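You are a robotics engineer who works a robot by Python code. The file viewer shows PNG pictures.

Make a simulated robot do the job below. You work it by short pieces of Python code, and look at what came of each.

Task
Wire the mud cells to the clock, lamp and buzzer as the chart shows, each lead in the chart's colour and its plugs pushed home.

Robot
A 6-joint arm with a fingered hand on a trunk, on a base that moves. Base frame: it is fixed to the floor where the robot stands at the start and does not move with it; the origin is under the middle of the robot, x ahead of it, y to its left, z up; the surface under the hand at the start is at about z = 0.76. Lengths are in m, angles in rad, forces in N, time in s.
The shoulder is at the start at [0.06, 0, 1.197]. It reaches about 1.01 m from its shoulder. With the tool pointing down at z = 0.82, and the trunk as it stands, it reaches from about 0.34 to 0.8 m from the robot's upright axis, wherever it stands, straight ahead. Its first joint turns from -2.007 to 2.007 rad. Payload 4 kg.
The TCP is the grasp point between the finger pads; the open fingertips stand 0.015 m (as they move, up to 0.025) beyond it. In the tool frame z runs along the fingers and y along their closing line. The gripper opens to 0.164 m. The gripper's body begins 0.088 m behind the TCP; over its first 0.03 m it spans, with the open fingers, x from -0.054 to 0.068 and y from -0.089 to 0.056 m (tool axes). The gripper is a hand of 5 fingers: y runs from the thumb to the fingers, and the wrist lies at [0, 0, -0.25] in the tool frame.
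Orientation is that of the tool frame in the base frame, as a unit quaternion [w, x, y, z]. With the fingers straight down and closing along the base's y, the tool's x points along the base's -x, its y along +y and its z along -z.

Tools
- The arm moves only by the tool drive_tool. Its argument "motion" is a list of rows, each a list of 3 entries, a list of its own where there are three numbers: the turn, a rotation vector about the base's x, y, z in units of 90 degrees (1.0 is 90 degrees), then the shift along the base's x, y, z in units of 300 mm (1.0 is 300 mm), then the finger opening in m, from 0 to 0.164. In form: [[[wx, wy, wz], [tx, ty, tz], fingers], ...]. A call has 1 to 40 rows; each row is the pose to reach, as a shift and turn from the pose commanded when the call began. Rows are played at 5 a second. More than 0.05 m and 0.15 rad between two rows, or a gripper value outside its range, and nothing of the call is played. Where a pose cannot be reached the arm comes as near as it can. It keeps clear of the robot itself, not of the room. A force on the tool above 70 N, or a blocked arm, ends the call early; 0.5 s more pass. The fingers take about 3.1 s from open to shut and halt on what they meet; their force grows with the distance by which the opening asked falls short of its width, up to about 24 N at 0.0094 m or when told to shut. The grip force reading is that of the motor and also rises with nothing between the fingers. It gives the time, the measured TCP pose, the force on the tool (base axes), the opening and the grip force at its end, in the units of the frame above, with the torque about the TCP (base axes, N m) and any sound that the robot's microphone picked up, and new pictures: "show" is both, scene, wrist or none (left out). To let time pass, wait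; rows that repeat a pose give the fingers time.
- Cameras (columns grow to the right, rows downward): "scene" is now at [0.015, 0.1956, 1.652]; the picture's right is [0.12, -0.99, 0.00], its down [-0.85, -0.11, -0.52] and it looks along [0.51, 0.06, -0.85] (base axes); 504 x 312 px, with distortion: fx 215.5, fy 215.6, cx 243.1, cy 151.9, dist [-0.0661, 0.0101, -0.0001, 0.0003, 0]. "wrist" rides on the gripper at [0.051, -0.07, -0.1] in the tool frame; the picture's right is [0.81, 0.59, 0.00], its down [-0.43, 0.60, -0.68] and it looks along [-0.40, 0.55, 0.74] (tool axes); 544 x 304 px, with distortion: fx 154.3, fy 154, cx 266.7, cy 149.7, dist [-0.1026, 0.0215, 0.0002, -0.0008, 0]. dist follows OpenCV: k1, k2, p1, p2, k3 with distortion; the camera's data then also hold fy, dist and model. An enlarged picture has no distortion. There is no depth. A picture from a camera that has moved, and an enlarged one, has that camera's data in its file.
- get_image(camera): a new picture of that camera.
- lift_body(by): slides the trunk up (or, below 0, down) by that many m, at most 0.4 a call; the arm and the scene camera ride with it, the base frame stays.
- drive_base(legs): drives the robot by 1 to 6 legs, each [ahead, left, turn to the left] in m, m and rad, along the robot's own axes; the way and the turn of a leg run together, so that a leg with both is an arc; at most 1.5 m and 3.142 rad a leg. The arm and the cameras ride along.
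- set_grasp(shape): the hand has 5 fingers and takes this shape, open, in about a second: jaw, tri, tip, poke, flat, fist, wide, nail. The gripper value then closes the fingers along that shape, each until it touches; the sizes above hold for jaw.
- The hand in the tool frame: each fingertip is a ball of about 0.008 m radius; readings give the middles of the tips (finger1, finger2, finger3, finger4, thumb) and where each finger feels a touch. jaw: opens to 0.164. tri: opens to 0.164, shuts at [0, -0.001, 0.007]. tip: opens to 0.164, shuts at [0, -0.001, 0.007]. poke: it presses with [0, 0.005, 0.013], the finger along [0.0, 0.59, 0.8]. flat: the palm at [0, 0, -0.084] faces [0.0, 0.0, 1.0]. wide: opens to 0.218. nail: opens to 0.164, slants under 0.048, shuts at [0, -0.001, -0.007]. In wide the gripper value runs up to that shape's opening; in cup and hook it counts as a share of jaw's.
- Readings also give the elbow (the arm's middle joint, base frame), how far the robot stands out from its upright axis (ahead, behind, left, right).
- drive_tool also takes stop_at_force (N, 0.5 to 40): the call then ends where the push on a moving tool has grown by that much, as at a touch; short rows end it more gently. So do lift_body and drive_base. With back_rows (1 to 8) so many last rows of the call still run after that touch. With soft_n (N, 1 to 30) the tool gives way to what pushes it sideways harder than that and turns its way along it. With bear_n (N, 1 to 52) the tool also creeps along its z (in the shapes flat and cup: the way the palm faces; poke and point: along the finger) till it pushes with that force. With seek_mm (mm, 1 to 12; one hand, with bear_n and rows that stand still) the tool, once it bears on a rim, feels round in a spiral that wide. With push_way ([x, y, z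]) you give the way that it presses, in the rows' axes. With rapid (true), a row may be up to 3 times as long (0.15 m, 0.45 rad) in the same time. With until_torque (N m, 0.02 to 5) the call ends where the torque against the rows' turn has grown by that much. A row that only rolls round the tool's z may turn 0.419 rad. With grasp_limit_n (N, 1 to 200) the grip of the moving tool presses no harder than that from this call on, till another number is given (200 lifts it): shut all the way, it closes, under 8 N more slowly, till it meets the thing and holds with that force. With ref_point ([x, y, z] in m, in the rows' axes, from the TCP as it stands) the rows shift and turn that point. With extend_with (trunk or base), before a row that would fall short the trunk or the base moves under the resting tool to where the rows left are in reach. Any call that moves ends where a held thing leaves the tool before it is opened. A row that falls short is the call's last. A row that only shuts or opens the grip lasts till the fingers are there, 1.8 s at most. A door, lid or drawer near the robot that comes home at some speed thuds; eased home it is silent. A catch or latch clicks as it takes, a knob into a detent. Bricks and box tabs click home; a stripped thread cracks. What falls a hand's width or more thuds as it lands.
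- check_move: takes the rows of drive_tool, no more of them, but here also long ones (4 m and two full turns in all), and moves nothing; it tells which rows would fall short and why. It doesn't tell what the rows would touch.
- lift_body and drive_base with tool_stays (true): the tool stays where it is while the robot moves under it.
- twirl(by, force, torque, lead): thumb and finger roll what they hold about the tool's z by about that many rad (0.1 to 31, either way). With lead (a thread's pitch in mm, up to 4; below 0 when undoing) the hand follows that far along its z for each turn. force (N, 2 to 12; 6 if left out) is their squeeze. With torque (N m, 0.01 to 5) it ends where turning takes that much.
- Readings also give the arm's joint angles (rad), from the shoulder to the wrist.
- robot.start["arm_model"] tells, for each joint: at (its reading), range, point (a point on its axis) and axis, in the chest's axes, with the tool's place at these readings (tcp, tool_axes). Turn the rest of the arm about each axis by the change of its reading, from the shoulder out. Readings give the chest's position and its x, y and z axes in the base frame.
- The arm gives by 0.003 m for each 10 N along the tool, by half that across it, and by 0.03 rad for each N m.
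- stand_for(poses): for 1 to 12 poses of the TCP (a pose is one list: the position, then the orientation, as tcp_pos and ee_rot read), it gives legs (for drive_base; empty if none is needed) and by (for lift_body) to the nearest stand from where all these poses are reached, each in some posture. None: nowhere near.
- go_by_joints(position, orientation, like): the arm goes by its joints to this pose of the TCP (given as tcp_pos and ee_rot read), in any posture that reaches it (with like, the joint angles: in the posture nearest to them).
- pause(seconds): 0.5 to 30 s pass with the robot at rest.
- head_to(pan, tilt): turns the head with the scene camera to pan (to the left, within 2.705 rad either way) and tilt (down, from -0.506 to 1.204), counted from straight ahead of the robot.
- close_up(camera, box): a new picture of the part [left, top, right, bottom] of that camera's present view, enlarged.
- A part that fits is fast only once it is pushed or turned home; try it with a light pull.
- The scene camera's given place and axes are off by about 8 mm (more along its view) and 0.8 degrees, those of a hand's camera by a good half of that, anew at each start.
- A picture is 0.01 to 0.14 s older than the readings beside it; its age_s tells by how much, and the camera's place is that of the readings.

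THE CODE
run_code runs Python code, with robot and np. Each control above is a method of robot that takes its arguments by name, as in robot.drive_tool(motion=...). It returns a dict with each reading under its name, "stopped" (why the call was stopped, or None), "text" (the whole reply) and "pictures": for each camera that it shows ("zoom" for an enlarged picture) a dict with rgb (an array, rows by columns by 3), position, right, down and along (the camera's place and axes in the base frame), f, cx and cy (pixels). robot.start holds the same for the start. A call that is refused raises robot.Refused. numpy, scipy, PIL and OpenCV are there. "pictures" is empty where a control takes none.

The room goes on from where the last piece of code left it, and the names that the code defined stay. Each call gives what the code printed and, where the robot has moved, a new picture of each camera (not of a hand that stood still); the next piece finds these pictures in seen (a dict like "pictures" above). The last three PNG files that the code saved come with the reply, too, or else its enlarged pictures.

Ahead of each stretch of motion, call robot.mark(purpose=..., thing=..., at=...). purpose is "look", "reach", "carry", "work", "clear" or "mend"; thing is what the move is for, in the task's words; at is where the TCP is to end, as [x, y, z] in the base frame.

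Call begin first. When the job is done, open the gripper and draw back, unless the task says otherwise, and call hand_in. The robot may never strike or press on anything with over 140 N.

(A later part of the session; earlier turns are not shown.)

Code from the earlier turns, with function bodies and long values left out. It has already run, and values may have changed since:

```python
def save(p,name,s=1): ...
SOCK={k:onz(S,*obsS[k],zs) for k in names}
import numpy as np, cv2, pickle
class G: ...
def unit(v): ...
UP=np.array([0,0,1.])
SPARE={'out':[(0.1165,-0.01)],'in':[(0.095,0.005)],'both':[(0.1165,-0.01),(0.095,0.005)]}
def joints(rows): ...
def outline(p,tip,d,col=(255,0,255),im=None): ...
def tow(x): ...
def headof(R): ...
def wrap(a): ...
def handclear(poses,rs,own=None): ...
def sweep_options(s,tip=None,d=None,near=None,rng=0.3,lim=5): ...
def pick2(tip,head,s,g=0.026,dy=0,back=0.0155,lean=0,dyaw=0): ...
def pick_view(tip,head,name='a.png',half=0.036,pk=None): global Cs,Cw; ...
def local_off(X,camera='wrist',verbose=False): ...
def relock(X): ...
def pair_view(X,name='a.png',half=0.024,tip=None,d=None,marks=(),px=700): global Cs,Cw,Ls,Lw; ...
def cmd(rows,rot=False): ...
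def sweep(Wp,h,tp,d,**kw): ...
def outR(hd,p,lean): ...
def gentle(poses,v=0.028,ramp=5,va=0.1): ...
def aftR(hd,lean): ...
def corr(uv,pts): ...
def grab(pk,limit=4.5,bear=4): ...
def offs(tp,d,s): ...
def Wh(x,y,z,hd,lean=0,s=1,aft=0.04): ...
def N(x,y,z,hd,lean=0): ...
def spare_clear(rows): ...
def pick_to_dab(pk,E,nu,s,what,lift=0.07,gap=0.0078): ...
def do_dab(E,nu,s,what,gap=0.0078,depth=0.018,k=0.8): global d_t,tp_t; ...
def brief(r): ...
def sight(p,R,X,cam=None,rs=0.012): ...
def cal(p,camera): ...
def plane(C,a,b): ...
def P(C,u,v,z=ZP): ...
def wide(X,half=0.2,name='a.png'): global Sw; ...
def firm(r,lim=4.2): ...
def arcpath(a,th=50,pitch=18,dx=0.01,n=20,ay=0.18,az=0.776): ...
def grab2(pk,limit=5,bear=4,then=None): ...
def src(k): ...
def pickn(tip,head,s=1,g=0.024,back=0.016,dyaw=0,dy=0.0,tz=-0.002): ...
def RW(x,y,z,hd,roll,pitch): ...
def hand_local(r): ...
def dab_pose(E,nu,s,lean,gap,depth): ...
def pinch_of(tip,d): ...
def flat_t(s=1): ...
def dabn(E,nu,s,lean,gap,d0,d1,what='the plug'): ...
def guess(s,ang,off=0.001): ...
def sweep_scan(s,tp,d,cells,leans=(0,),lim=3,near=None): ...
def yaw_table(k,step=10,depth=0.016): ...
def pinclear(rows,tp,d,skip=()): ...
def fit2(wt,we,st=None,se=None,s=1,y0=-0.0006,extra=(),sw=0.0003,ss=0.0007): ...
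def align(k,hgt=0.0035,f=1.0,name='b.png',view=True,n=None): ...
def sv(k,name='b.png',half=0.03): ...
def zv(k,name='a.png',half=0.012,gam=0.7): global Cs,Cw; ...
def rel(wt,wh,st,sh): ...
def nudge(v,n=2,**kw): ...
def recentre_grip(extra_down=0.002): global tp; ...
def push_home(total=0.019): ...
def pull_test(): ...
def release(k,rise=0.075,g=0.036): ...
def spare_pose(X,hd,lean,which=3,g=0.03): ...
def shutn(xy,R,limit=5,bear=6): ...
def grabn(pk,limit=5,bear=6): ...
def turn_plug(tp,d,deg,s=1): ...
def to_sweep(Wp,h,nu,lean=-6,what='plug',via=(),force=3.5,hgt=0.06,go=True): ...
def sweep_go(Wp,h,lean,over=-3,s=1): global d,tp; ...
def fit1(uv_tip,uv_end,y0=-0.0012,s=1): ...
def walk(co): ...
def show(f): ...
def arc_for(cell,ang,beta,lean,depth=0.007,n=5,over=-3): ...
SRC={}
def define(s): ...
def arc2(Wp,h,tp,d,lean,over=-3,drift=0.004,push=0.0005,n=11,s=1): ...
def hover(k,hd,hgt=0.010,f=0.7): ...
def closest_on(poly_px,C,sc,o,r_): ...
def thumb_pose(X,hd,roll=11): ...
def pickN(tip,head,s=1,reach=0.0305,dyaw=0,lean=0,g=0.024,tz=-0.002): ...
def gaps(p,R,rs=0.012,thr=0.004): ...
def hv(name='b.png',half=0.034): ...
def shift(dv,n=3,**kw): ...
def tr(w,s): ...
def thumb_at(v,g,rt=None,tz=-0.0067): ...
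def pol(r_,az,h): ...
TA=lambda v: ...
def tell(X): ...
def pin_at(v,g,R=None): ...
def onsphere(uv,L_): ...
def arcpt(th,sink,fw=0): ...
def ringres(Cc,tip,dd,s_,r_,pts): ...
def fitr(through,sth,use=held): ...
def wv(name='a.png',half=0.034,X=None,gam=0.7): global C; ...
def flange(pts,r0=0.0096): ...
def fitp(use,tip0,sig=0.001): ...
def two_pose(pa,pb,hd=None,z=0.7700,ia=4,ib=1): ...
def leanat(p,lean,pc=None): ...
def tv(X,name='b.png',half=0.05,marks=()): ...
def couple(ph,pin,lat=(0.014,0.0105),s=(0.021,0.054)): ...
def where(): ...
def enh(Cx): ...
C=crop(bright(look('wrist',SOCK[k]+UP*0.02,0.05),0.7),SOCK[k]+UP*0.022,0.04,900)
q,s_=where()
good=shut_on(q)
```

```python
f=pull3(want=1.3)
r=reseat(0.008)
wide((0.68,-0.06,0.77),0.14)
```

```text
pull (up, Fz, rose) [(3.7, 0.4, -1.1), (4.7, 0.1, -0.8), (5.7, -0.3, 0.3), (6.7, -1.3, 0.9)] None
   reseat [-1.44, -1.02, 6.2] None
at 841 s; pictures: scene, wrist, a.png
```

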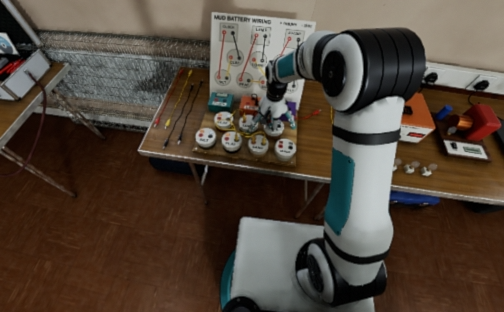

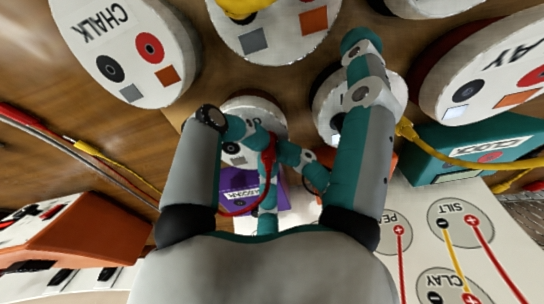

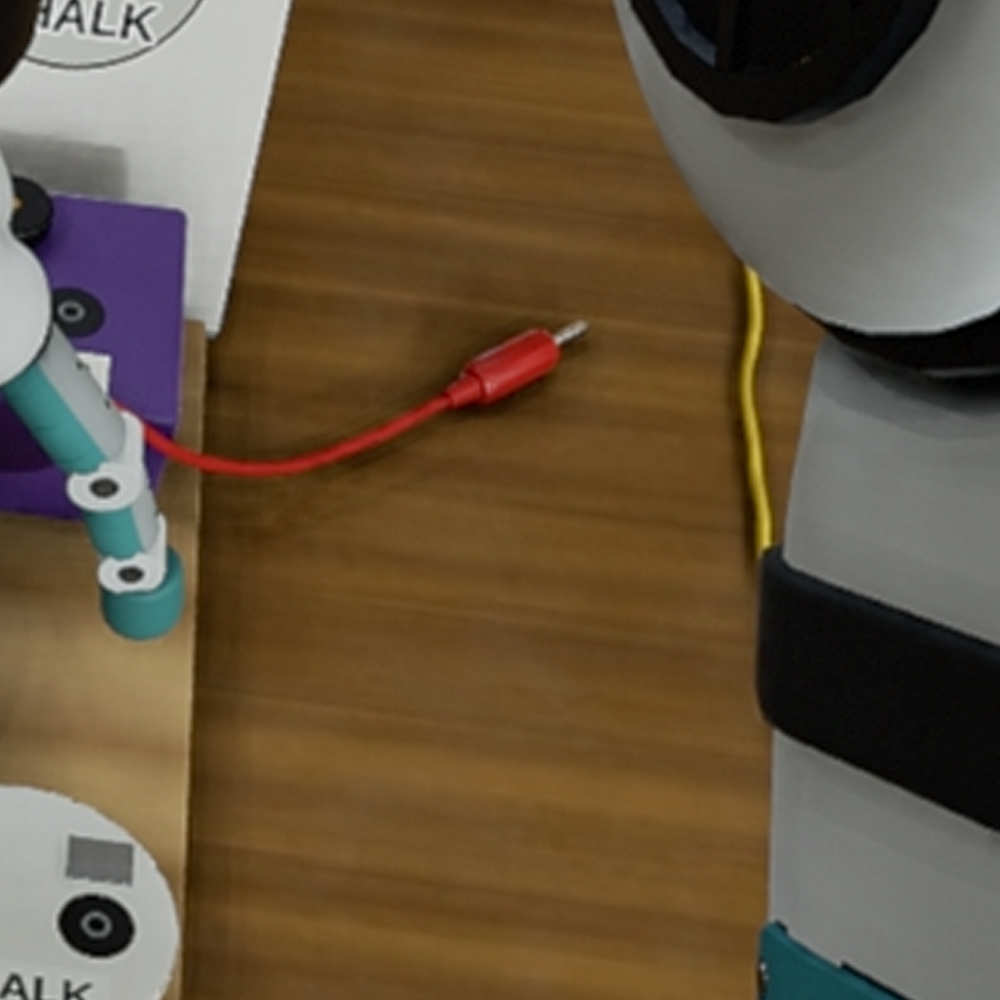

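```python
Tt=P(Sw,587,325,0.7655);Te=P(Sw,445,401,0.7665);Th=np.degrees(np.arctan2(*(Tt-Te)[[1,0]]));print(Tt,Te,Th,np.linalg.norm(Tt-Te))
for s in (-1,1):
  for dy in (0,10,-10):
    pk=pickN(Tt,Th,s=s,reach=0.031,dyaw=dy,g=0.026,tz=G.tz);G.spare='out';print(s,dy,round(headof(pk[1])),gaps(pk[0],pk[1],rs=0.021,thr=0.008),joints([pk]))
show(dab_scan) if 'dab_scan' not in SRC else print(SRC['dab_scan'])
hole_scan2('BUZZER+',-1,ang=42,lean=20);hole_scan2('BUZZER+',1,ang=42,lean=20)
```

```text
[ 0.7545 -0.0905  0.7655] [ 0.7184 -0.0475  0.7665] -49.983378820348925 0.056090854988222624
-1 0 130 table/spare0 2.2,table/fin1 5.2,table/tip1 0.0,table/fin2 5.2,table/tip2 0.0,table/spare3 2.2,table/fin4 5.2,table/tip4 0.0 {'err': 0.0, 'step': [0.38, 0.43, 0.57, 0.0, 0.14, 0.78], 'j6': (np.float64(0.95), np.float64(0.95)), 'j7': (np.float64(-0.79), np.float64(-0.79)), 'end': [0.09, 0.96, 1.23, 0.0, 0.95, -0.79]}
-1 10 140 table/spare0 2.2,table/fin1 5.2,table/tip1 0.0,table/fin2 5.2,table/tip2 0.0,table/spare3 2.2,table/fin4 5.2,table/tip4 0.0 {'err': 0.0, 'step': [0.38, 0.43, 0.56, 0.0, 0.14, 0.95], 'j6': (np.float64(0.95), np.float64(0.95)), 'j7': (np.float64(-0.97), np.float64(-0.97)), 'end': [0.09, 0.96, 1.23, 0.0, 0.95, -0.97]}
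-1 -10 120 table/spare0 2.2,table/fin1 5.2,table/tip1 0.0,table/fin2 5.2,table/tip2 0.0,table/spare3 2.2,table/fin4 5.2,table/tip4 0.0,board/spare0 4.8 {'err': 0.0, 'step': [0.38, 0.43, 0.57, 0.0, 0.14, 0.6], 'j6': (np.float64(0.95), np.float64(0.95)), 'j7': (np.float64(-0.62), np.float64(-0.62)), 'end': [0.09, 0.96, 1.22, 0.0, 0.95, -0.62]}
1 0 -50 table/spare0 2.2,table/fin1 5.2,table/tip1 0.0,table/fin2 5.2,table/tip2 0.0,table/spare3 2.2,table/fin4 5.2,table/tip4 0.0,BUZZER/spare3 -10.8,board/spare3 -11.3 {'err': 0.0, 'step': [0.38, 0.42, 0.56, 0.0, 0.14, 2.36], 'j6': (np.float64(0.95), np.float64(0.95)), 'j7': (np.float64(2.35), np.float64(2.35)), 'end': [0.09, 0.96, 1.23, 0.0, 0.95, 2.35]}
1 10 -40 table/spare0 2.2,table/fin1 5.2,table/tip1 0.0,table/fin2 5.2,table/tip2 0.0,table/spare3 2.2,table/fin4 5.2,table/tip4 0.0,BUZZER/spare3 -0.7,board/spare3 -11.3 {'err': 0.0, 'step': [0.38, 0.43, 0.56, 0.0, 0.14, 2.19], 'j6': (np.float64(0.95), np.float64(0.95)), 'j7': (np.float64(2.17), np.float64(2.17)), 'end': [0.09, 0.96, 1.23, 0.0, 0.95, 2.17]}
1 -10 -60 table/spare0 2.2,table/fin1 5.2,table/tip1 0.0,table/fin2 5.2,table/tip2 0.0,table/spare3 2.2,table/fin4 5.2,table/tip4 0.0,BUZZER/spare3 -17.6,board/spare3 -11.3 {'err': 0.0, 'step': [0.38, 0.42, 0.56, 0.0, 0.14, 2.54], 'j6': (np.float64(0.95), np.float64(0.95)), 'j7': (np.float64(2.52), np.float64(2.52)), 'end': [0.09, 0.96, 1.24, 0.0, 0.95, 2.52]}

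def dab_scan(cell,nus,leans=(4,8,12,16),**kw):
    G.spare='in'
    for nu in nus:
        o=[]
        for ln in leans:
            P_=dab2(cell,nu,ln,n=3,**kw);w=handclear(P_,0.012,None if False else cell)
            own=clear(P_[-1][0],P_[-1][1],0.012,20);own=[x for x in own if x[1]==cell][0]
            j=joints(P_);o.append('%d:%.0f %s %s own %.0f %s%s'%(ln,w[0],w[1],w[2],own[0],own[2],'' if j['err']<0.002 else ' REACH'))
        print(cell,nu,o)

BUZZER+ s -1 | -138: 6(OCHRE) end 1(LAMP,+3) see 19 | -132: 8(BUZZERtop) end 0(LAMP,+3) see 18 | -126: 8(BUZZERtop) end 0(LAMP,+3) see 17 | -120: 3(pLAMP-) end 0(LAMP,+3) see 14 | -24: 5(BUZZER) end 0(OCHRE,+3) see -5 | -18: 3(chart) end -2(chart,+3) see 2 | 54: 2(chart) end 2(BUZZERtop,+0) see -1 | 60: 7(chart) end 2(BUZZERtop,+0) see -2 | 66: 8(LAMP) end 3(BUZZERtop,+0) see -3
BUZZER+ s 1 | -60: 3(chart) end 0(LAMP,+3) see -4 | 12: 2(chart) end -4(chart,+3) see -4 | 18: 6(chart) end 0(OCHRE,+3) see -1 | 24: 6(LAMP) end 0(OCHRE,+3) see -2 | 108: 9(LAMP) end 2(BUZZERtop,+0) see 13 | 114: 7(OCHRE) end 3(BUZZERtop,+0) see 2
at 841 s; pictures: none, as the robot has not moved
```

```python
define('''
def dscan(cell,nus,leans=(16,20),dHs=(12,),ang=45):
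    G.spare='now4' if False else 'in'
    for nu in nus:
        o=[]
        for ln in leans:
            for dH in dHs:
                P_=dab3(cell,nu,ln,ang=ang,dH=dH,n=3);w=handclear(P_,0.012,cell)
                own=[x for x in clear(P_[-1][0],P_[-1][1],0.012,30) if x[1]==cell][0]
                j=joints(P_);o.append('%d/%d: %.0f %s %s own %.0f %s%s'%(ln,dH,w[0],w[1],w[2],own[0],own[2],'' if j['err']<0.002 else ' REACH'))
        print(cell,nu,' | '.join(o))
    G.spare='now'
''')
if 'OCHRE+' not in G.done: G.done.append('OCHRE+')
G.s=-1
dscan('OCHRE',range(-120,-55,8));dscan('CHALK',range(-110,-40,10))
show(hand_local)
```

```text
OCHRE -120 16/12: -15 board spare3 own -2 spare0 | 20/12: -18 board spare3 own -1 tip1
OCHRE -112 16/12: -9 plug OCHRE+ spare0 own -2 spare0 | 20/12: -9 plug OCHRE+ spare0 own -1 tip1
OCHRE -104 16/12: -7 plug OCHRE+ spare0 own -2 spare0 | 20/12: -9 table spare3 own -1 tip1
OCHRE -96 16/12: -4 plug OCHRE+ spare0 own -2 spare0 | 20/12: -9 table spare3 own -1 tip1
OCHRE -88 16/12: -2 OCHRE spare0 own -2 spare0 | 20/12: -9 table spare3 own -1 tip1
OCHRE -80 16/12: -2 OCHRE spare0 own -2 spare0 | 20/12: -9 table spare3 own -1 tip1
OCHRE -72 16/12: -8 BUZZER fin2 own -2 spare0 | 20/12: -11 BUZZER fin2 own -1 tip1
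OCHRE -64 16/12: -12 BUZZER fin2 own -2 spare0 | 20/12: -15 BUZZER fin2 own -1 tip1
OCHRE -56 16/12: -17 BUZZER fin2 own -2 spare0 | 20/12: -18 BUZZER fin2 own -1 tip1
CHALK -110 16/12: -2 CHALK spare0 own -2 spare0 | 20/12: -7 table spare3 own -1 tip1
CHALK -100 16/12: -2 CHALK spare0 own -2 spare0 | 20/12: -9 table spare3 own -1 tip1
CHALK -90 16/12: -2 CHALK spare0 own -2 spare0 | 20/12: -9 table spare3 own -1 tip1
CHALK -80 16/12: -2 CHALK spare0 own -2 spare0 | 20/12: -9 table spare3 own -1 tip1
CHALK -70 16/12: -2 CHALK spare0 own -2 spare0 | 20/12: -9 table spare3 own -1 tip1
CHALK -60 16/12: -2 CHALK spare0 own -2 spare0 | 20/12: -9 table spare3 own -1 tip1
CHALK -50 16/12: -2 CHALK spare0 own -2 spare0 | 20/12: -9 table spare3 own -1 tip1
def hand_local (r) : key=(round(float(r),3),G.spare,G.tz); if_false (key in _H)>L144; return _H[key]; L144: C=[]; Rr=[]; L=[]; L186: for enumerate(AZ); U=it; i=U0; a=U1; sp=(i in (0, 3)); if_false sp>L314; L278: for []; s=it; append finger2d(*s,**); >L278; L304: s=SPARE[G.spare]; >L398; L314: L398: L400: for [finger2d(max((key[0]-0.001),0.013),G.tz)]; J=it; L428: for enumerate(((6, 0.01), (4, 0.009), (3, 0.0085))); U=it; j=U0; U=U1; n=U0; rad=U1; L502: for np.linspace(0,1,(n+1))[1:]; s=it; c=(J[j]+((J[(j+1)]-J[j])*s)); C.append([(c[0]*np.cos(a)),(c[0]*np.sin(a)),c[1]]); Rr.append(rad); if_false sp>L772; >L802; L772: if_false (j(==)2)>L794; >L802; L794: L802: ('tip%d'%i)(('fin%d'%i)); >L502; L816: ('spare%d'%i); >L428; L824: L.append; >L400; L832: >L186; L842: L850: for ((-0.1, 0.04, 0.018), (-0.122, 0.04, 0.018), (-0.16, 0.022, 0.02), (-0.2, 0.025, 0.025), (-0.25, 0.03, 0.03)); U=it; z=U0; rr=U1; sr=U2; L940: for np.linspace(0,(2*np.pi),15,endpoint=False); a=it; C.append([(rr*np.cos(a)),(rr*np.sin(a)),z]); Rr.append(sr); if_false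 (z(>)-0.13)>L1144; >L1146; L1144: L1146: 'palm'('wrist'); >L940; L1160: L.append; >L850; L1168: C=(C+=[(0.056, -0.077, -0.111),(0.042, -0.058, -0.125)]); Rr=(Rr+=[0.021,0.012]); L=(L+=['cam','cam']); _H[key]=(np.array(C),np.array(Rr),L); return _H[key]; s=~
at 841 s; pictures: none, as the robot has not moved
```

```python
print(SPARE);G.spare='in'
for cell,nu in (('OCHRE',-88),('OCHRE',-84),('OCHRE',-80),('CHALK',-80)):
    for ln in (15,16,17):
        for dH in (8,12):
            P_=dab3(cell,nu,ln,ang=43,dH=dH,n=3);print(cell,nu,ln,dH,P_[-1][0].round(3),gaps(*P_[-1][:2]))
G.spare='now'
```

```text
{'out': [(0.1165, -0.01)], 'in': [(0.101, 0.002)], 'both': [(0.1175, -0.01), (0.101, 0.002)], 'now': [(0.1005, -0.0015)], 'hard': [(0.094, 0.004)]}
OCHRE -88 15 8 [0.588 0.077 0.796] table/spare3 0.6,CHALK/fin4 3.2,OCHRE/spare0 -2.0,OCHRE/fin1 -0.1,OCHRE/tip1 -0.2,plug O/spare0 2.3
OCHRE -88 15 12 [0.587 0.077 0.796] table/spare3 0.6,CHALK/fin4 2.3,OCHRE/spare0 -2.7,OCHRE/fin1 1.3,OCHRE/tip1 0.7,plug O/spare0 -1.7
OCHRE -88 16 8 [0.588 0.077 0.796] table/spare3 -1.2,CHALK/fin4 2.8,OCHRE/spare0 -1.2,OCHRE/fin1 -0.2,OCHRE/tip1 -0.4,plug O/spare0 2.3
OCHRE -88 16 12 [0.587 0.077 0.796] table/spare3 -1.2,CHALK/fin4 2.1,OCHRE/spare0 -1.9,OCHRE/fin1 1.3,OCHRE/tip1 0.5,plug O/spare0 -1.7
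OCHRE -88 17 8 [0.588 0.077 0.796] table/spare3 -3.1,CHALK/fin4 2.5,OCHRE/spare0 -0.3,OCHRE/fin1 -0.2,OCHRE/tip1 -0.5,plug O/spare0 2.4
OCHRE -88 17 12 [0.587 0.078 0.796] table/spare3 -3.1,CHALK/fin4 1.8,OCHRE/spare0 -0.9,OCHRE/fin1 1.2,OCHRE/tip1 0.4,plug O/spare0 -1.6
OCHRE -84 15 8 [0.592 0.077 0.796] table/spare3 0.6,OCHRE/spare0 -2.0,OCHRE/fin1 -0.1,OCHRE/tip1 -0.2,plug O/spare0 3.6
OCHRE -84 15 12 [0.591 0.077 0.796] table/spare3 0.6,OCHRE/spare0 -2.7,OCHRE/fin1 1.3,OCHRE/tip1 0.7,plug O/spare0 -0.4
OCHRE -84 16 8 [0.592 0.077 0.796] table/spare3 -1.2,OCHRE/spare0 -1.2,OCHRE/fin1 -0.2,OCHRE/tip1 -0.4,plug O/spare0 3.6
OCHRE -84 16 12 [0.591 0.077 0.796] table/spare3 -1.2,OCHRE/spare0 -1.9,OCHRE/fin1 1.3,OCHRE/tip1 0.5,plug O/spare0 -0.4
OCHRE -84 17 8 [0.592 0.078 0.796] table/spare3 -3.1,OCHRE/spare0 -0.3,OCHRE/fin1 -0.2,OCHRE/tip1 -0.5,plug O/spare0 3.7
OCHRE -84 17 12 [0.591 0.078 0.796] table/spare3 -3.1,CHALK/fin4 3.8,OCHRE/spare0 -0.9,OCHRE/fin1 1.2,OCHRE/tip1 0.4,plug O/spare0 -0.3
OCHRE -80 15 8 [0.595 0.077 0.796] table/spare3 0.6,OCHRE/spare0 -2.0,OCHRE/fin1 -0.1,OCHRE/tip1 -0.2,BUZZER/fin2 -2.0
OCHRE -80 15 12 [0.594 0.077 0.796] table/spare3 0.6,OCHRE/spare0 -2.7,OCHRE/fin1 1.3,OCHRE/tip1 0.7,BUZZER/fin2 2.0,plug O/spare0 0.9
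OCHRE -80 16 8 [0.595 0.078 0.796] table/spare3 -1.2,OCHRE/spare0 -1.2,OCHRE/fin1 -0.2,OCHRE/tip1 -0.4,BUZZER/fin2 -2.4
OCHRE -80 16 12 [0.594 0.078 0.796] table/spare3 -1.2,OCHRE/spare0 -1.9,OCHRE/fin1 1.3,OCHRE/tip1 0.5,BUZZER/fin2 1.8,plug O/spare0 1.0
OCHRE -80 17 8 [0.595 0.078 0.796] table/spare3 -3.1,OCHRE/spare0 -0.3,OCHRE/fin1 -0.2,OCHRE/tip1 -0.5,BUZZER/fin2 -2.7
OCHRE -80 17 12 [0.594 0.078 0.796] table/spare3 -3.1,OCHRE/spare0 -0.9,OCHRE/fin1 1.2,OCHRE/tip1 0.4,BUZZER/fin2 1.6,plug O/spare0 1.0
CHALK -80 15 8 [0.498 0.029 0.796] table/spare3 0.6,CHALK/spare0 -2.0,CHALK/fin1 -0.1,CHALK/tip1 -0.2
CHALK -80 15 12 [0.497 0.029 0.796] table/spare3 0.6,CHALK/spare0 -2.7,CHALK/fin1 1.3,CHALK/tip1 0.7
CHALK -80 16 8 [0.498 0.03  0.796] table/spare3 -1.2,CHALK/spare0 -1.2,CHALK/fin1 -0.2,CHALK/tip1 -0.4
CHALK -80 16 12 [0.497 0.03  0.796] table/spare3 -1.2,CHALK/spare0 -1.9,CHALK/fin1 1.3,CHALK/tip1 0.5
CHALK -80 17 8 [0.498 0.03  0.796] table/spare3 -3.1,CHALK/spare0 -0.3,CHALK/fin1 -0.2,CHALK/tip1 -0.5
CHALK -80 17 12 [0.497 0.03  0.796] table/spare3 -3.1,CHALK/spare0 -0.9,CHALK/fin1 1.2,CHALK/tip1 0.4
at 841 s; pictures: none, as the robot has not moved
```

```python
r=letgo(to=(0.015,-0.02,0.10),g=0.032,hd=112)
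k='BUZZER+'
r=approach(Tt,Th,[((0.69,0.0,0.915),126)],'other plug of the red lead',s=-1,reach=0.032)
```

```text
843.9  tcp [0.6032, 0.1257, 0.9273] F [0.1, 0.5, 0.0] gap 0.031 0.0 touch None  j [-0.24, 0.41, 1.7, 0.0, 1.03, -0.14]
    off target mm [-0.8 -0.4 -0.8] deg [ 0.06  0.1  -0.4 ]
13 0.0 [0.04, 0.06, 0.06, 0.0, 0.04, 0.09] (np.float64(0.97), np.float64(1.09)) (np.float64(-0.79), np.float64(-0.18)) [(16.0, 'table', 'tip1', 12), (18.1, 'chart', 'fin1', 12), (23.4, 'board', 'spare0', 12), (36.2, 'BUZZER', 'spare0', 10)] | at the pick: t/spare0 2.2,t/fin1 5.2,t/tip1 0.0,t/fin2 5.2,t/tip2 0.0,t/spare3 2.2,t/fin4 5.2,t/tip4 0.0
847.0  tcp [0.7332, -0.0655, 0.7755] F [0.1, -0.3, 0.6] gap 0.0257 0.1 touch None  j [0.09, 0.93, 1.24, 0.0, 0.97, -0.8]
    off target mm [-1.6 -0.3 -1.7] deg [ 0.3   0.37 -0.07]
at 847 s; pictures: scene, wrist, b.png
```

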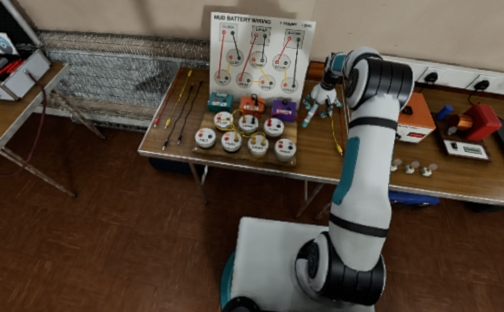

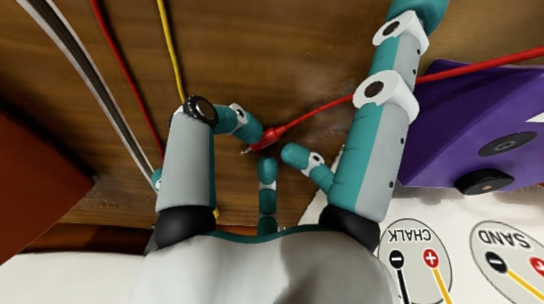

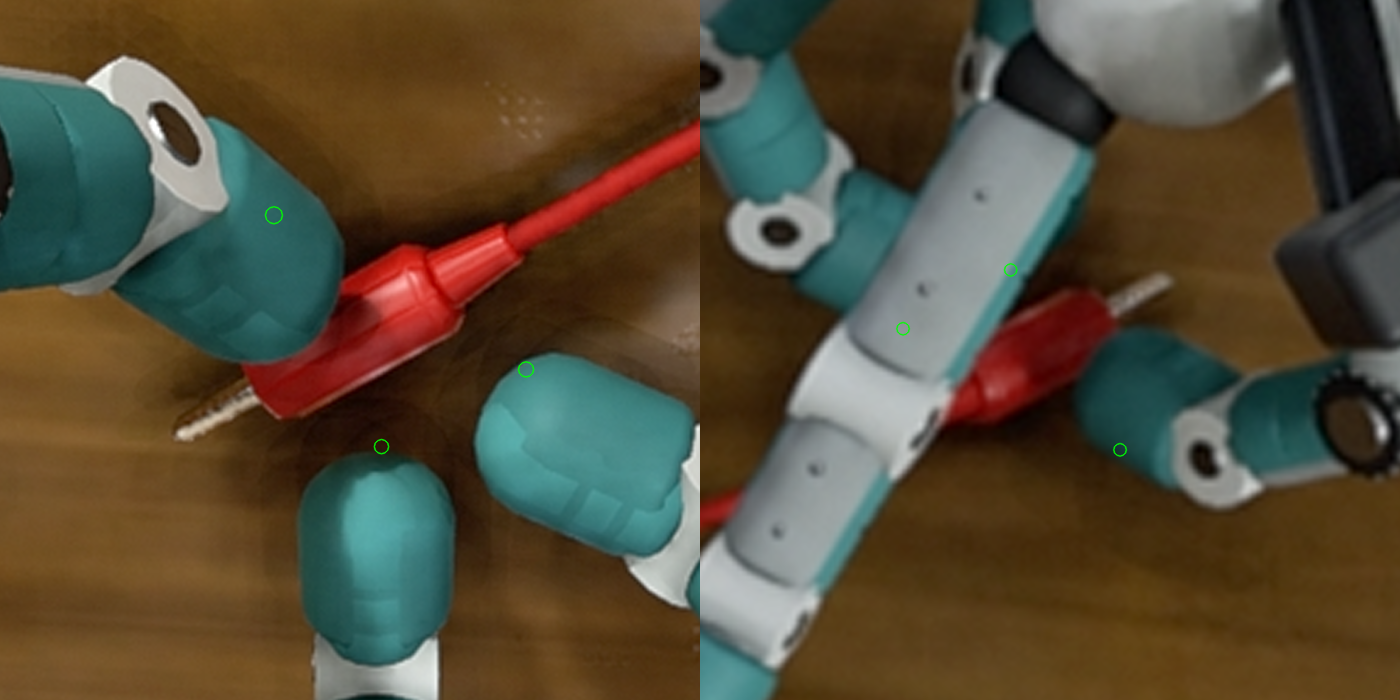

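```python
good=take((174,438),(516,241),reach=0.031);print(good)
```

```text
{'wt': [0.7541, -0.0925, 0.7664], 'we': [0.719, -0.0501, 0.7664]}
tip [ 0.7541 -0.0926  0.7664] head -50.4 length 0.055
   shift [  2.1  -2.4 -14.3] turn -0.4
   pressed [0.7666 0.7672 0.766 ] [-0.34, 0.48, 2.04] [None, [0.0122, 0.0164, 0.0004], [-0.0122, 0.0175, 0.0], None, [-0.0004, -0.0213, -0.0004]]
   shut 850.4 gap 0.0092 5.0 z [0.7725 0.7687 0.7691 0.7715 0.7684] [None, [0.0083, 0.0084, -0.003], [-0.0076, 0.0075, -0.0032], None, [0.0014, -0.0101, -0.0046]] [0.27, 0.12, 4.67]
   eased 851.8 gap 0.0101 force 5.3 [[0.0071, 0.0047, -0.007], [-0.007, 0.0053, -0.0073], [0.0001, -0.007, -0.0073]] GOOD
True
at 852 s; pictures: scene, wrist
```

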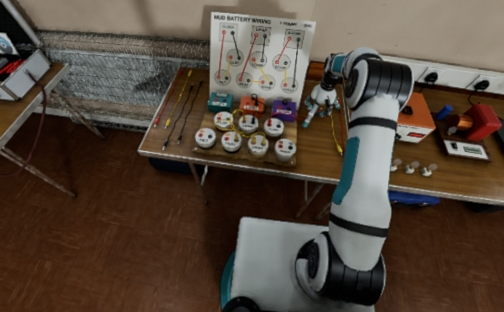

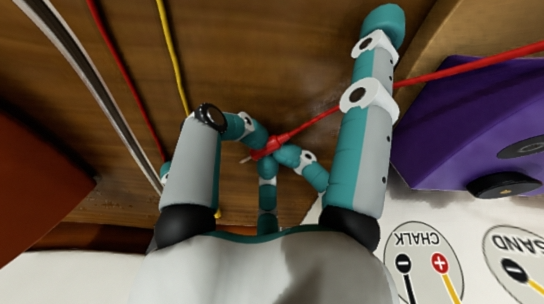

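```python
r=to_rim('CHALK',-80,[((0.69,-0.06,0.85),-62,6),((0.56,-0.01,0.875),-85,13)],'red plug',lean=15.5,dH=10,A=0.0215,ang=44)
```

```text
15 0.0 [0.01, 0.07, 0.1, 0.04, 0.05, 0.05] (np.float64(0.64), np.float64(1.06)) (np.float64(-0.78), np.float64(-0.39)) [(8.4, 'CHALK', 'tip1', 13), (23.7, 'table', 'spare3', 13), (33.3, 'SAND', 'spare0', 13), (33.4, 'chart', 'fin1', 0)] (24.9, 'CHALK', 13) | dab: table/spare3 2.0,CHALK/spare0 -0.8,CHALK/fin1 0.8,CHALK/tip1 0.4
855.3  tcp [0.4966, 0.0225, 0.8156] F [-0.5, -0.5, -1.4] gap 0.01 4.2 touch [None, [0.0063, 0.0052, -0.0076], [-0.0074, 0.0048, -0.0069], None, [0.0004, -0.007, -0.0078]]  j [0.09, 0.35, 2.17, 0.43, 0.7, -0.44]
    off target mm [-0.8  0.2 -1.2] deg [ 0.03  0.27 -0.21]
at 855 s; pictures: scene, wrist, b.png
```

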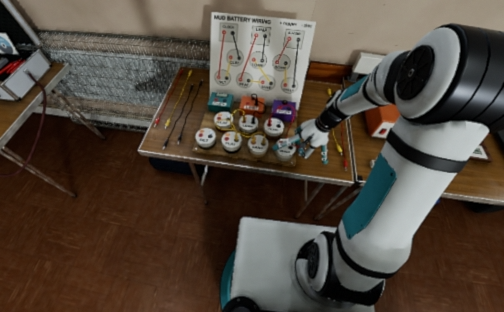

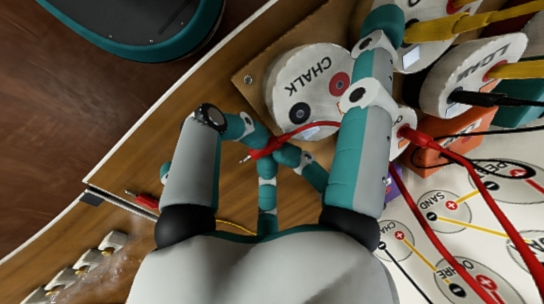

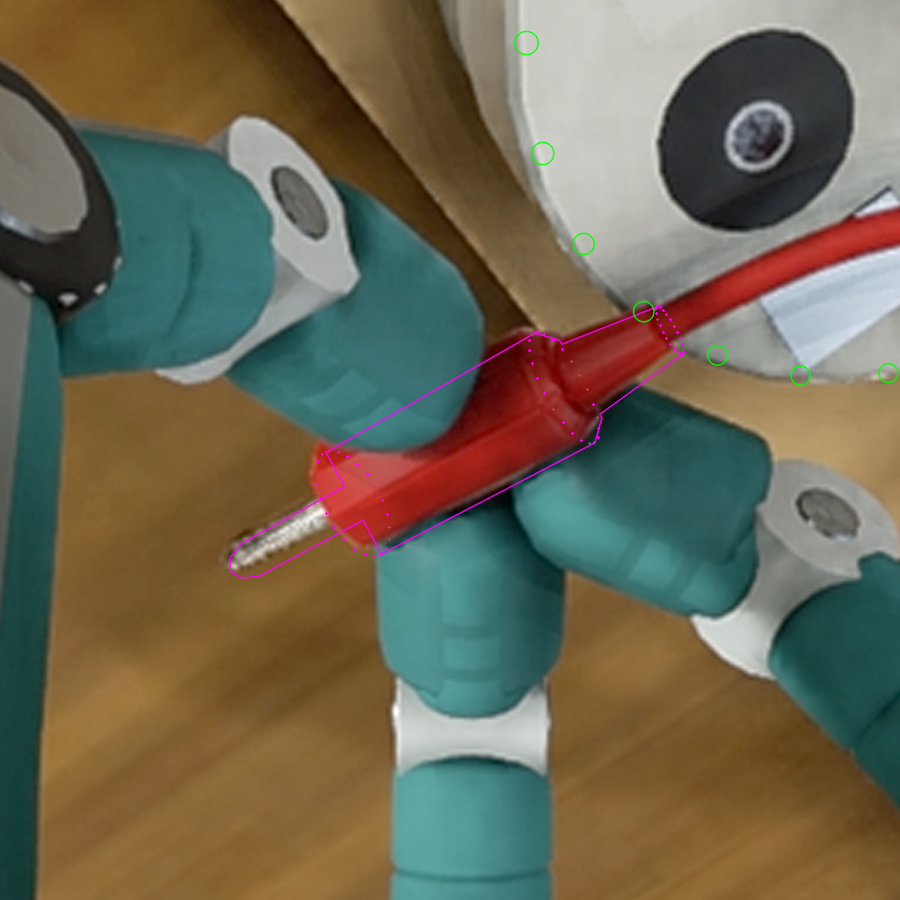

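```python
define('''
def dab_now(A=0.0205,inward=0.0,ang=None,limit=4.0):
    D=G.dab;nu=D['nu'];E=rim_edge(D['cell'],nu)+G.ow-inward*hvec(nu)
    DP=dab3(D['cell'],nu,D['lean'],ang=ang or D['ang'],A=A,dH=D['dH'],E=E);G.spare='in';print('   ',gaps(*DP[-1][:2]));G.spare='now'
    robot.mark(purpose='work',thing='tilt the plug on the rim of '+D['cell'],at=[float(v) for v in DP[-1][0]])
    r=play(cmd(DP,rot=True),stop_at_force=6,grasp_limit_n=limit)
    global C
    X=tow(np.array([0,0,-0.006]));C=crop(bright(look('wrist',X,0.05),0.7),X,0.045,900);save(C['rgb'],'b.png');return r
''')
r=dab_now(A=0.0205,inward=0.0003)
```

```text
table/spare3 -0.6,CHALK/spare0 -1.4,CHALK/fin1 -0.3,CHALK/tip1 -0.8,CHALK/tip4 3.7
857.5  tcp [0.4976, 0.0301, 0.7953] F [-0.4, 0.2, 0.1] gap 0.0083 3.4 touch [None, None, [-0.0047, 0.0048, -0.0047], None, [-0.0012, -0.0076, -0.0072]]  j [0.08, 0.39, 2.18, 0.47, 0.64, -0.46]
    off target mm [-0.7 -0.3 -1.9] deg [ 0.21  0.18 -0.14]
at 858 s; pictures: scene, wrist, b.png
```

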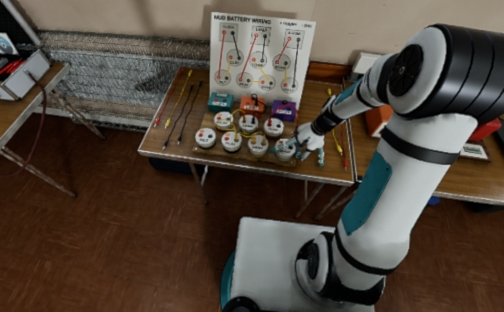

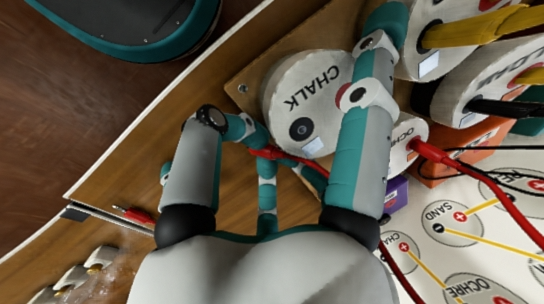

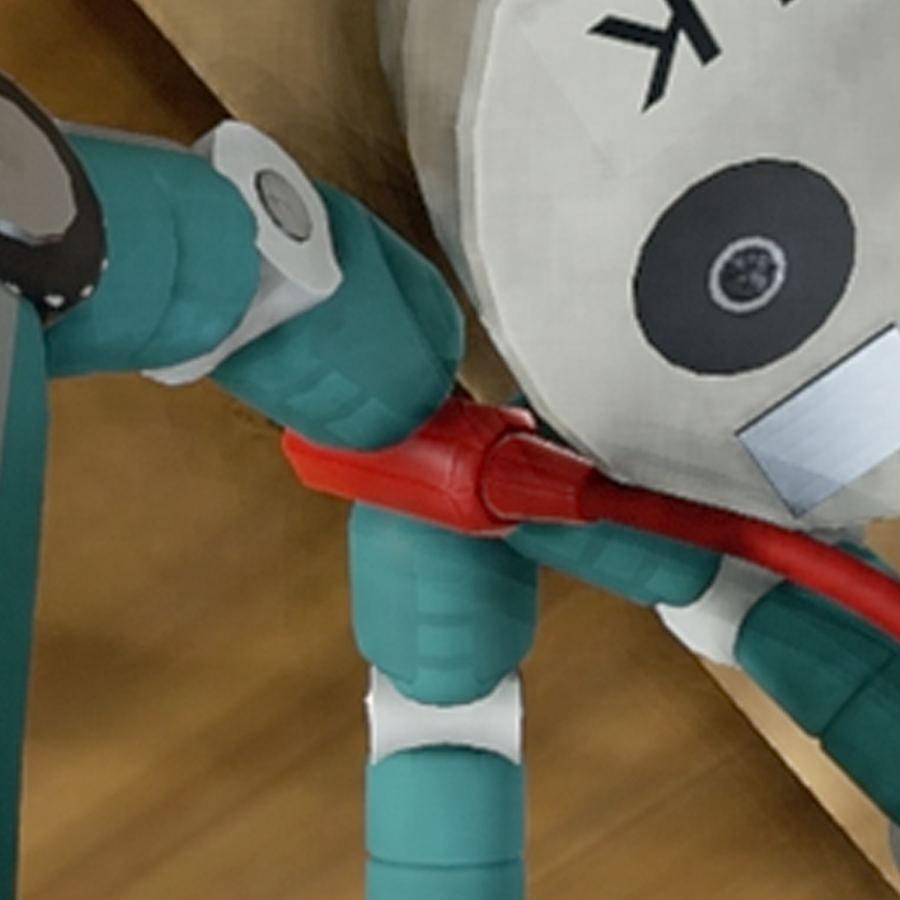

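```python
print(G.tips.round(4))
d=unit(np.array([-np.cos(np.radians(45)),0,np.sin(np.radians(45))]));tp=np.array([-0.001,-0.001,-0.008])+d*0.032
rings={'sh':[(458,400),(472,531)],'bb':[(481,480),(520,432),(515,522)],'be':[(593,466),(590,521),(580,492)],'bot':[(282,440),(303,485)]}
a2,d2=fitR(rings,touch=[2,4])
save(outline(C,tow(a2),G.R.apply(d2)),'b.png')
tp,d=a2,d2;hv('a.png')
```

```text
[[ 0.1029 -0.0335 -0.0031]
 [ 0.0077  0.0103 -0.0072]
 [-0.0073  0.0101 -0.0076]
 [-0.1007 -0.0334 -0.0011]
 [ 0.0005 -0.0122 -0.006 ]]
tip [-0.0287 -0.0055  0.0152] down 38.6 side -7.5 pinch [ 0.0004 -0.0005 -0.0082] reach 0.0377 offs -0.9 rms 2.26 tips [np.float64(0.0114), np.float64(0.0122), np.float64(0.0115)]
at 858 s; pictures: b.png, a.png
```

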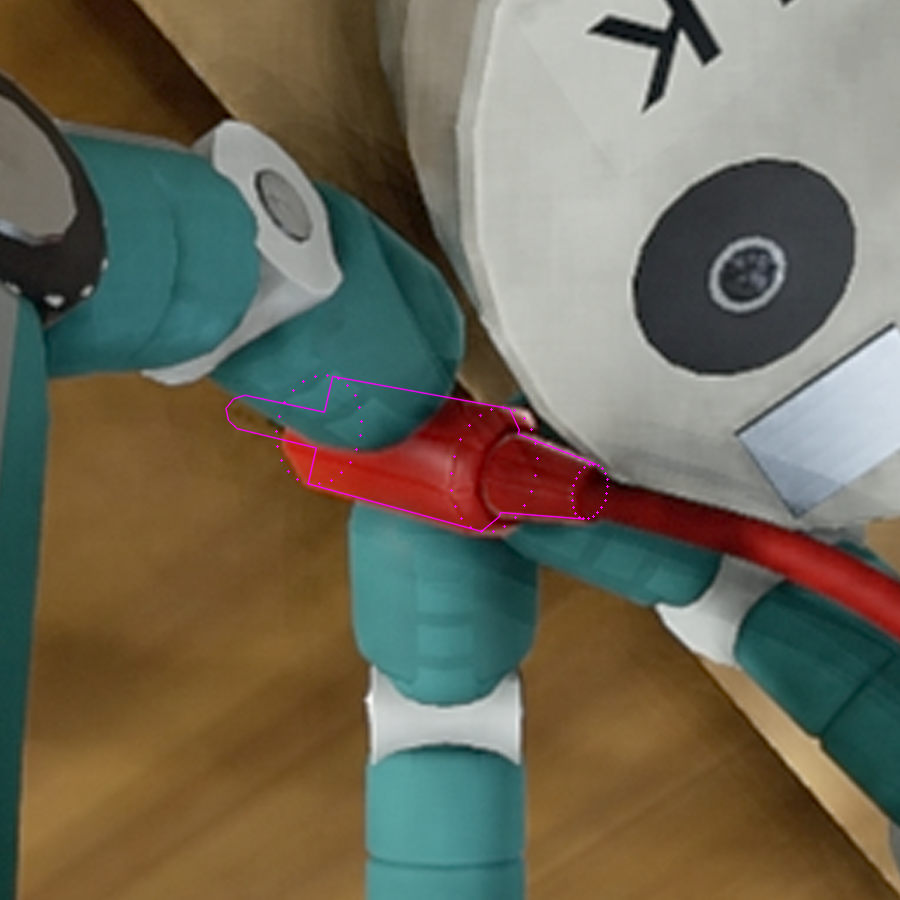

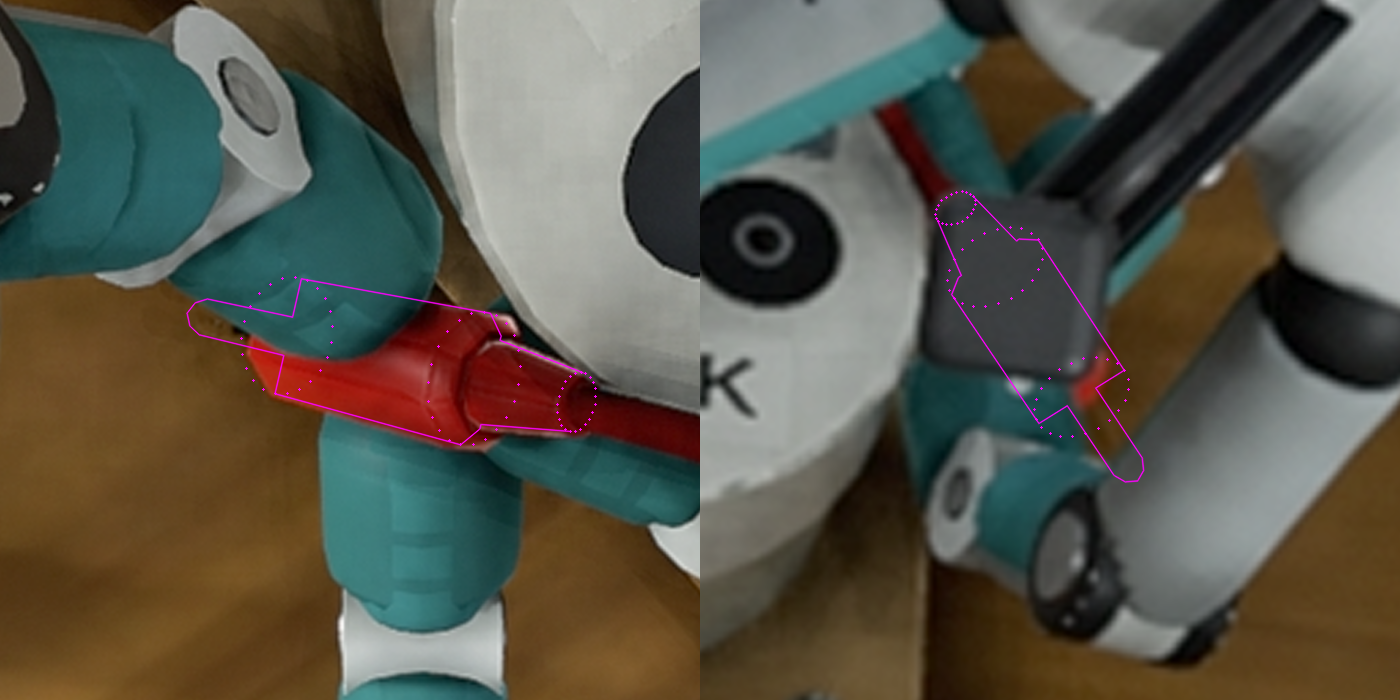

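```python
rings={'sh':[(452,400),(470,531),(452,470)],'bb':[(481,480),(520,432),(515,522)],'be':[(590,465),(588,521),(579,492)],'bot':[(282,437),(305,486)]}
a2,d2=fitR(rings,touch=[2,4],sd=0.002)
save(outline(C,tow(a2),G.R.apply(d2)),'b.png')
tp,d=a2,d2
for ln in (16,20,23):
    for hd in (-144,-138,-132,-126,-120):
        p=hole_pose(k,hd,ln,h=-0.002);G.spare='now'
        print(ln,hd,round(headof(p[1]),1),np.degrees(np.arcsin(-p[1].apply(d)[2])).round(1),handclear([p],0.012),sight(p[0]+UP*0.006,p[1],SOCK[k]+UP*0.003))
```

```text
tip [-0.0252 -0.007   0.0108] down 40.1 side -4.1 pinch [-0.0006 -0.0047 -0.0099] reach 0.0322 offs -2.8 rms 2.24 tips [np.float64(0.0164), np.float64(0.0155), np.float64(0.0082)]
16 -144 43.3 55.9 (4.9, 'BUZZERtop', 'tip2') (22, 'tip4')
16 -138 49.3 55.9 (5.0, 'BUZZERtop', 'tip2') (21, 'tip4')
16 -132 55.3 55.9 (5.3, 'BUZZERtop', 'tip2') (20, 'tip4')
16 -126 61.3 55.9 (5.5, 'BUZZER', 'spare3') (19, 'fin4')
16 -120 67.3 55.9 (-0.4, 'BUZZER', 'spare3') (15, 'fin4')
20 -144 44.2 59.8 (5.4, 'BUZZERtop', 'tip2') (21, 'tip4')
20 -138 50.2 59.8 (5.4, 'BUZZERtop', 'tip2') (20, 'tip4')
20 -132 56.2 59.8 (5.6, 'BUZZERtop', 'tip2') (19, 'tip4')
20 -126 62.2 59.8 (4.6, 'BUZZER', 'spare3') (15, 'fin4')
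20 -120 68.2 59.8 (-1.4, 'BUZZER', 'spare3') (11, 'fin4')
23 -144 45.0 62.8 (5.6, 'BUZZERtop', 'fin2') (20, 'tip4')
23 -138 51.0 62.8 (5.6, 'BUZZERtop', 'fin2') (19, 'tip4')
23 -132 57.0 62.8 (5.6, 'BUZZERtop', 'fin2') (16, 'fin4')
23 -126 63.0 62.8 (3.5, 'BUZZER', 'spare3') (12, 'fin4')
23 -120 69.0 62.8 (-2.4, 'BUZZER', 'spare3') (7, 'fin4')
at 858 s; pictures: b.png
```

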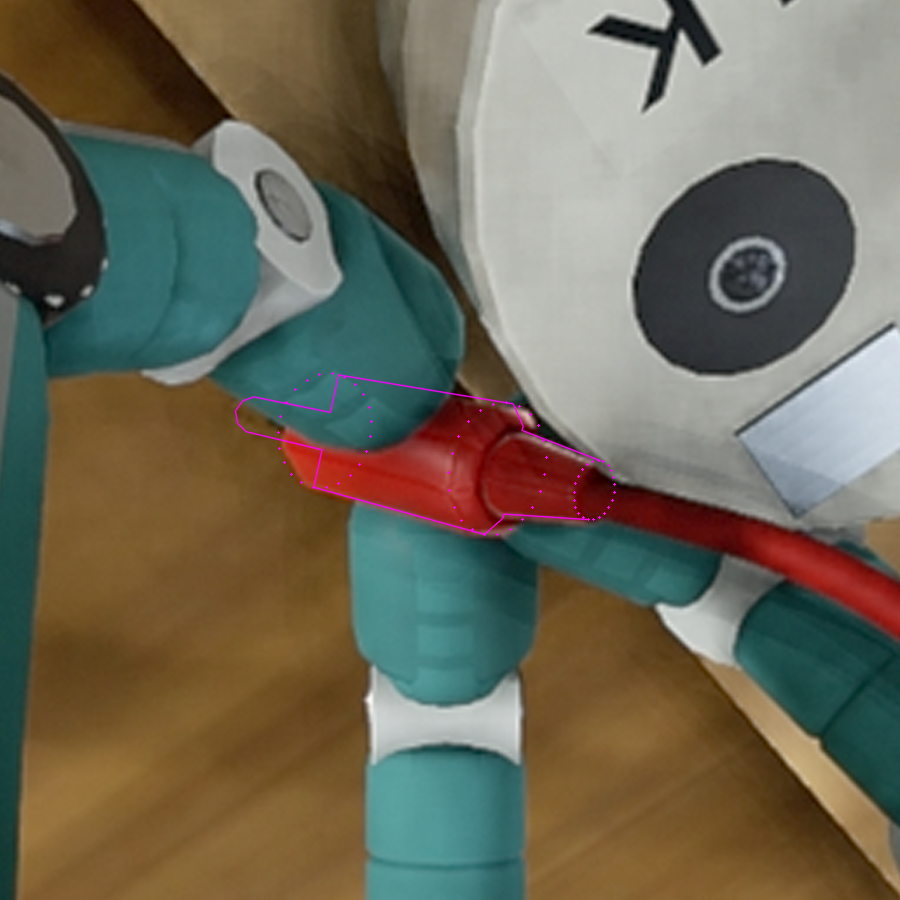

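```python
tp=np.array([-0.027,-0.006,0.013]);d=unit(np.array([-np.cos(np.radians(39.5)),-0.1,np.sin(np.radians(39.5))]))
via=[((0.53,0.02,0.885),-92,13),((0.63,0.05,0.905),-118,12),((0.695,0.11,0.895),-129,18)]
r=to_hole(-135,22,via,'red plug to BUZZER+',h=0.007)
```

```text
16 0.0 [0.02, 0.05, 0.06, 0.1, 0.05, 0.14] (np.float64(0.66), np.float64(0.86)) (np.float64(-0.45), np.float64(0.53)) [(9.4, 'BUZZER', 'spare3', 12), (17.4, 'BUZZERtop', 'fin2', 12), (26.4, 'plug LAMP-', 'spare0', 12), (29.0, 'OCHRE', 'spare3', 12)] (47.0, 'CHALK', 0) | end:  [0.7045 0.1215 0.8502] sight (20, 'fin4')
861.3  tcp [0.7042, 0.1228, 0.8475] F [0.7, 0.0, 0.1] gap 0.0074 3.4 touch [None, [0.003, 0.0054, -0.009], [-0.0049, 0.0051, -0.0054], None, [-0.0015, -0.0069, -0.0081]]  j [-0.08, 0.63, 1.63, 0.49, 0.7, 0.32]
    off target mm [-0.3  1.3 -2.7] deg [ 0.29 -0.11 -0.35]
at 861 s; pictures: scene, wrist, a.png
```

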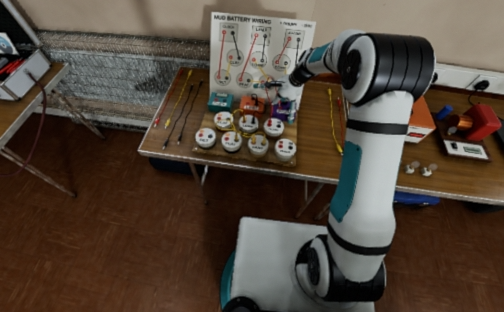

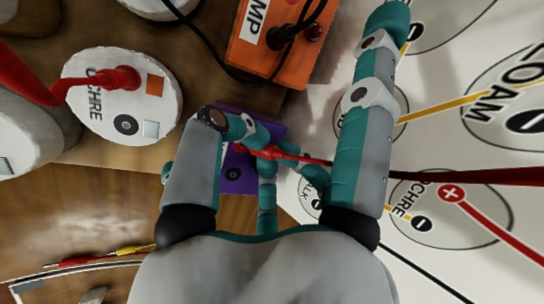

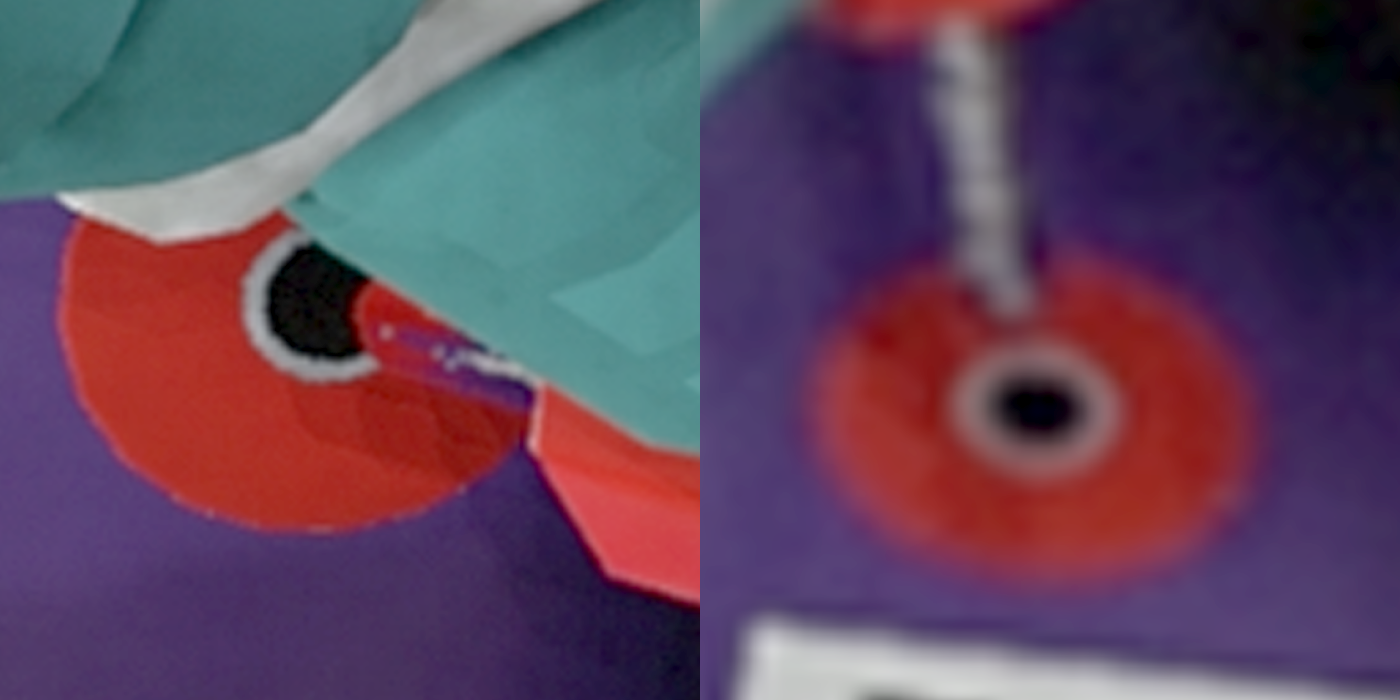

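```python
et=rel((355,310),(322,303),(1012,338),(1037,410))
e=rel((388,319),(322,303),(1007,308),(1037,410))
print(G.tips[[1,2,4]].round(4))
hv('a.png')
```

```text
tip - hole mm [0.05 1.71 4.11] miss 0.01 model [-0.3  1.5  4.2]
tip - hole mm [0.95 2.02 5.  ] miss 0.06 model [-0.3  1.5  4.2]
[[ 0.007   0.0096 -0.007 ]
 [-0.0074  0.0097 -0.0072]
 [ 0.0005 -0.0122 -0.006 ]]
at 861 s; pictures: a.png
```

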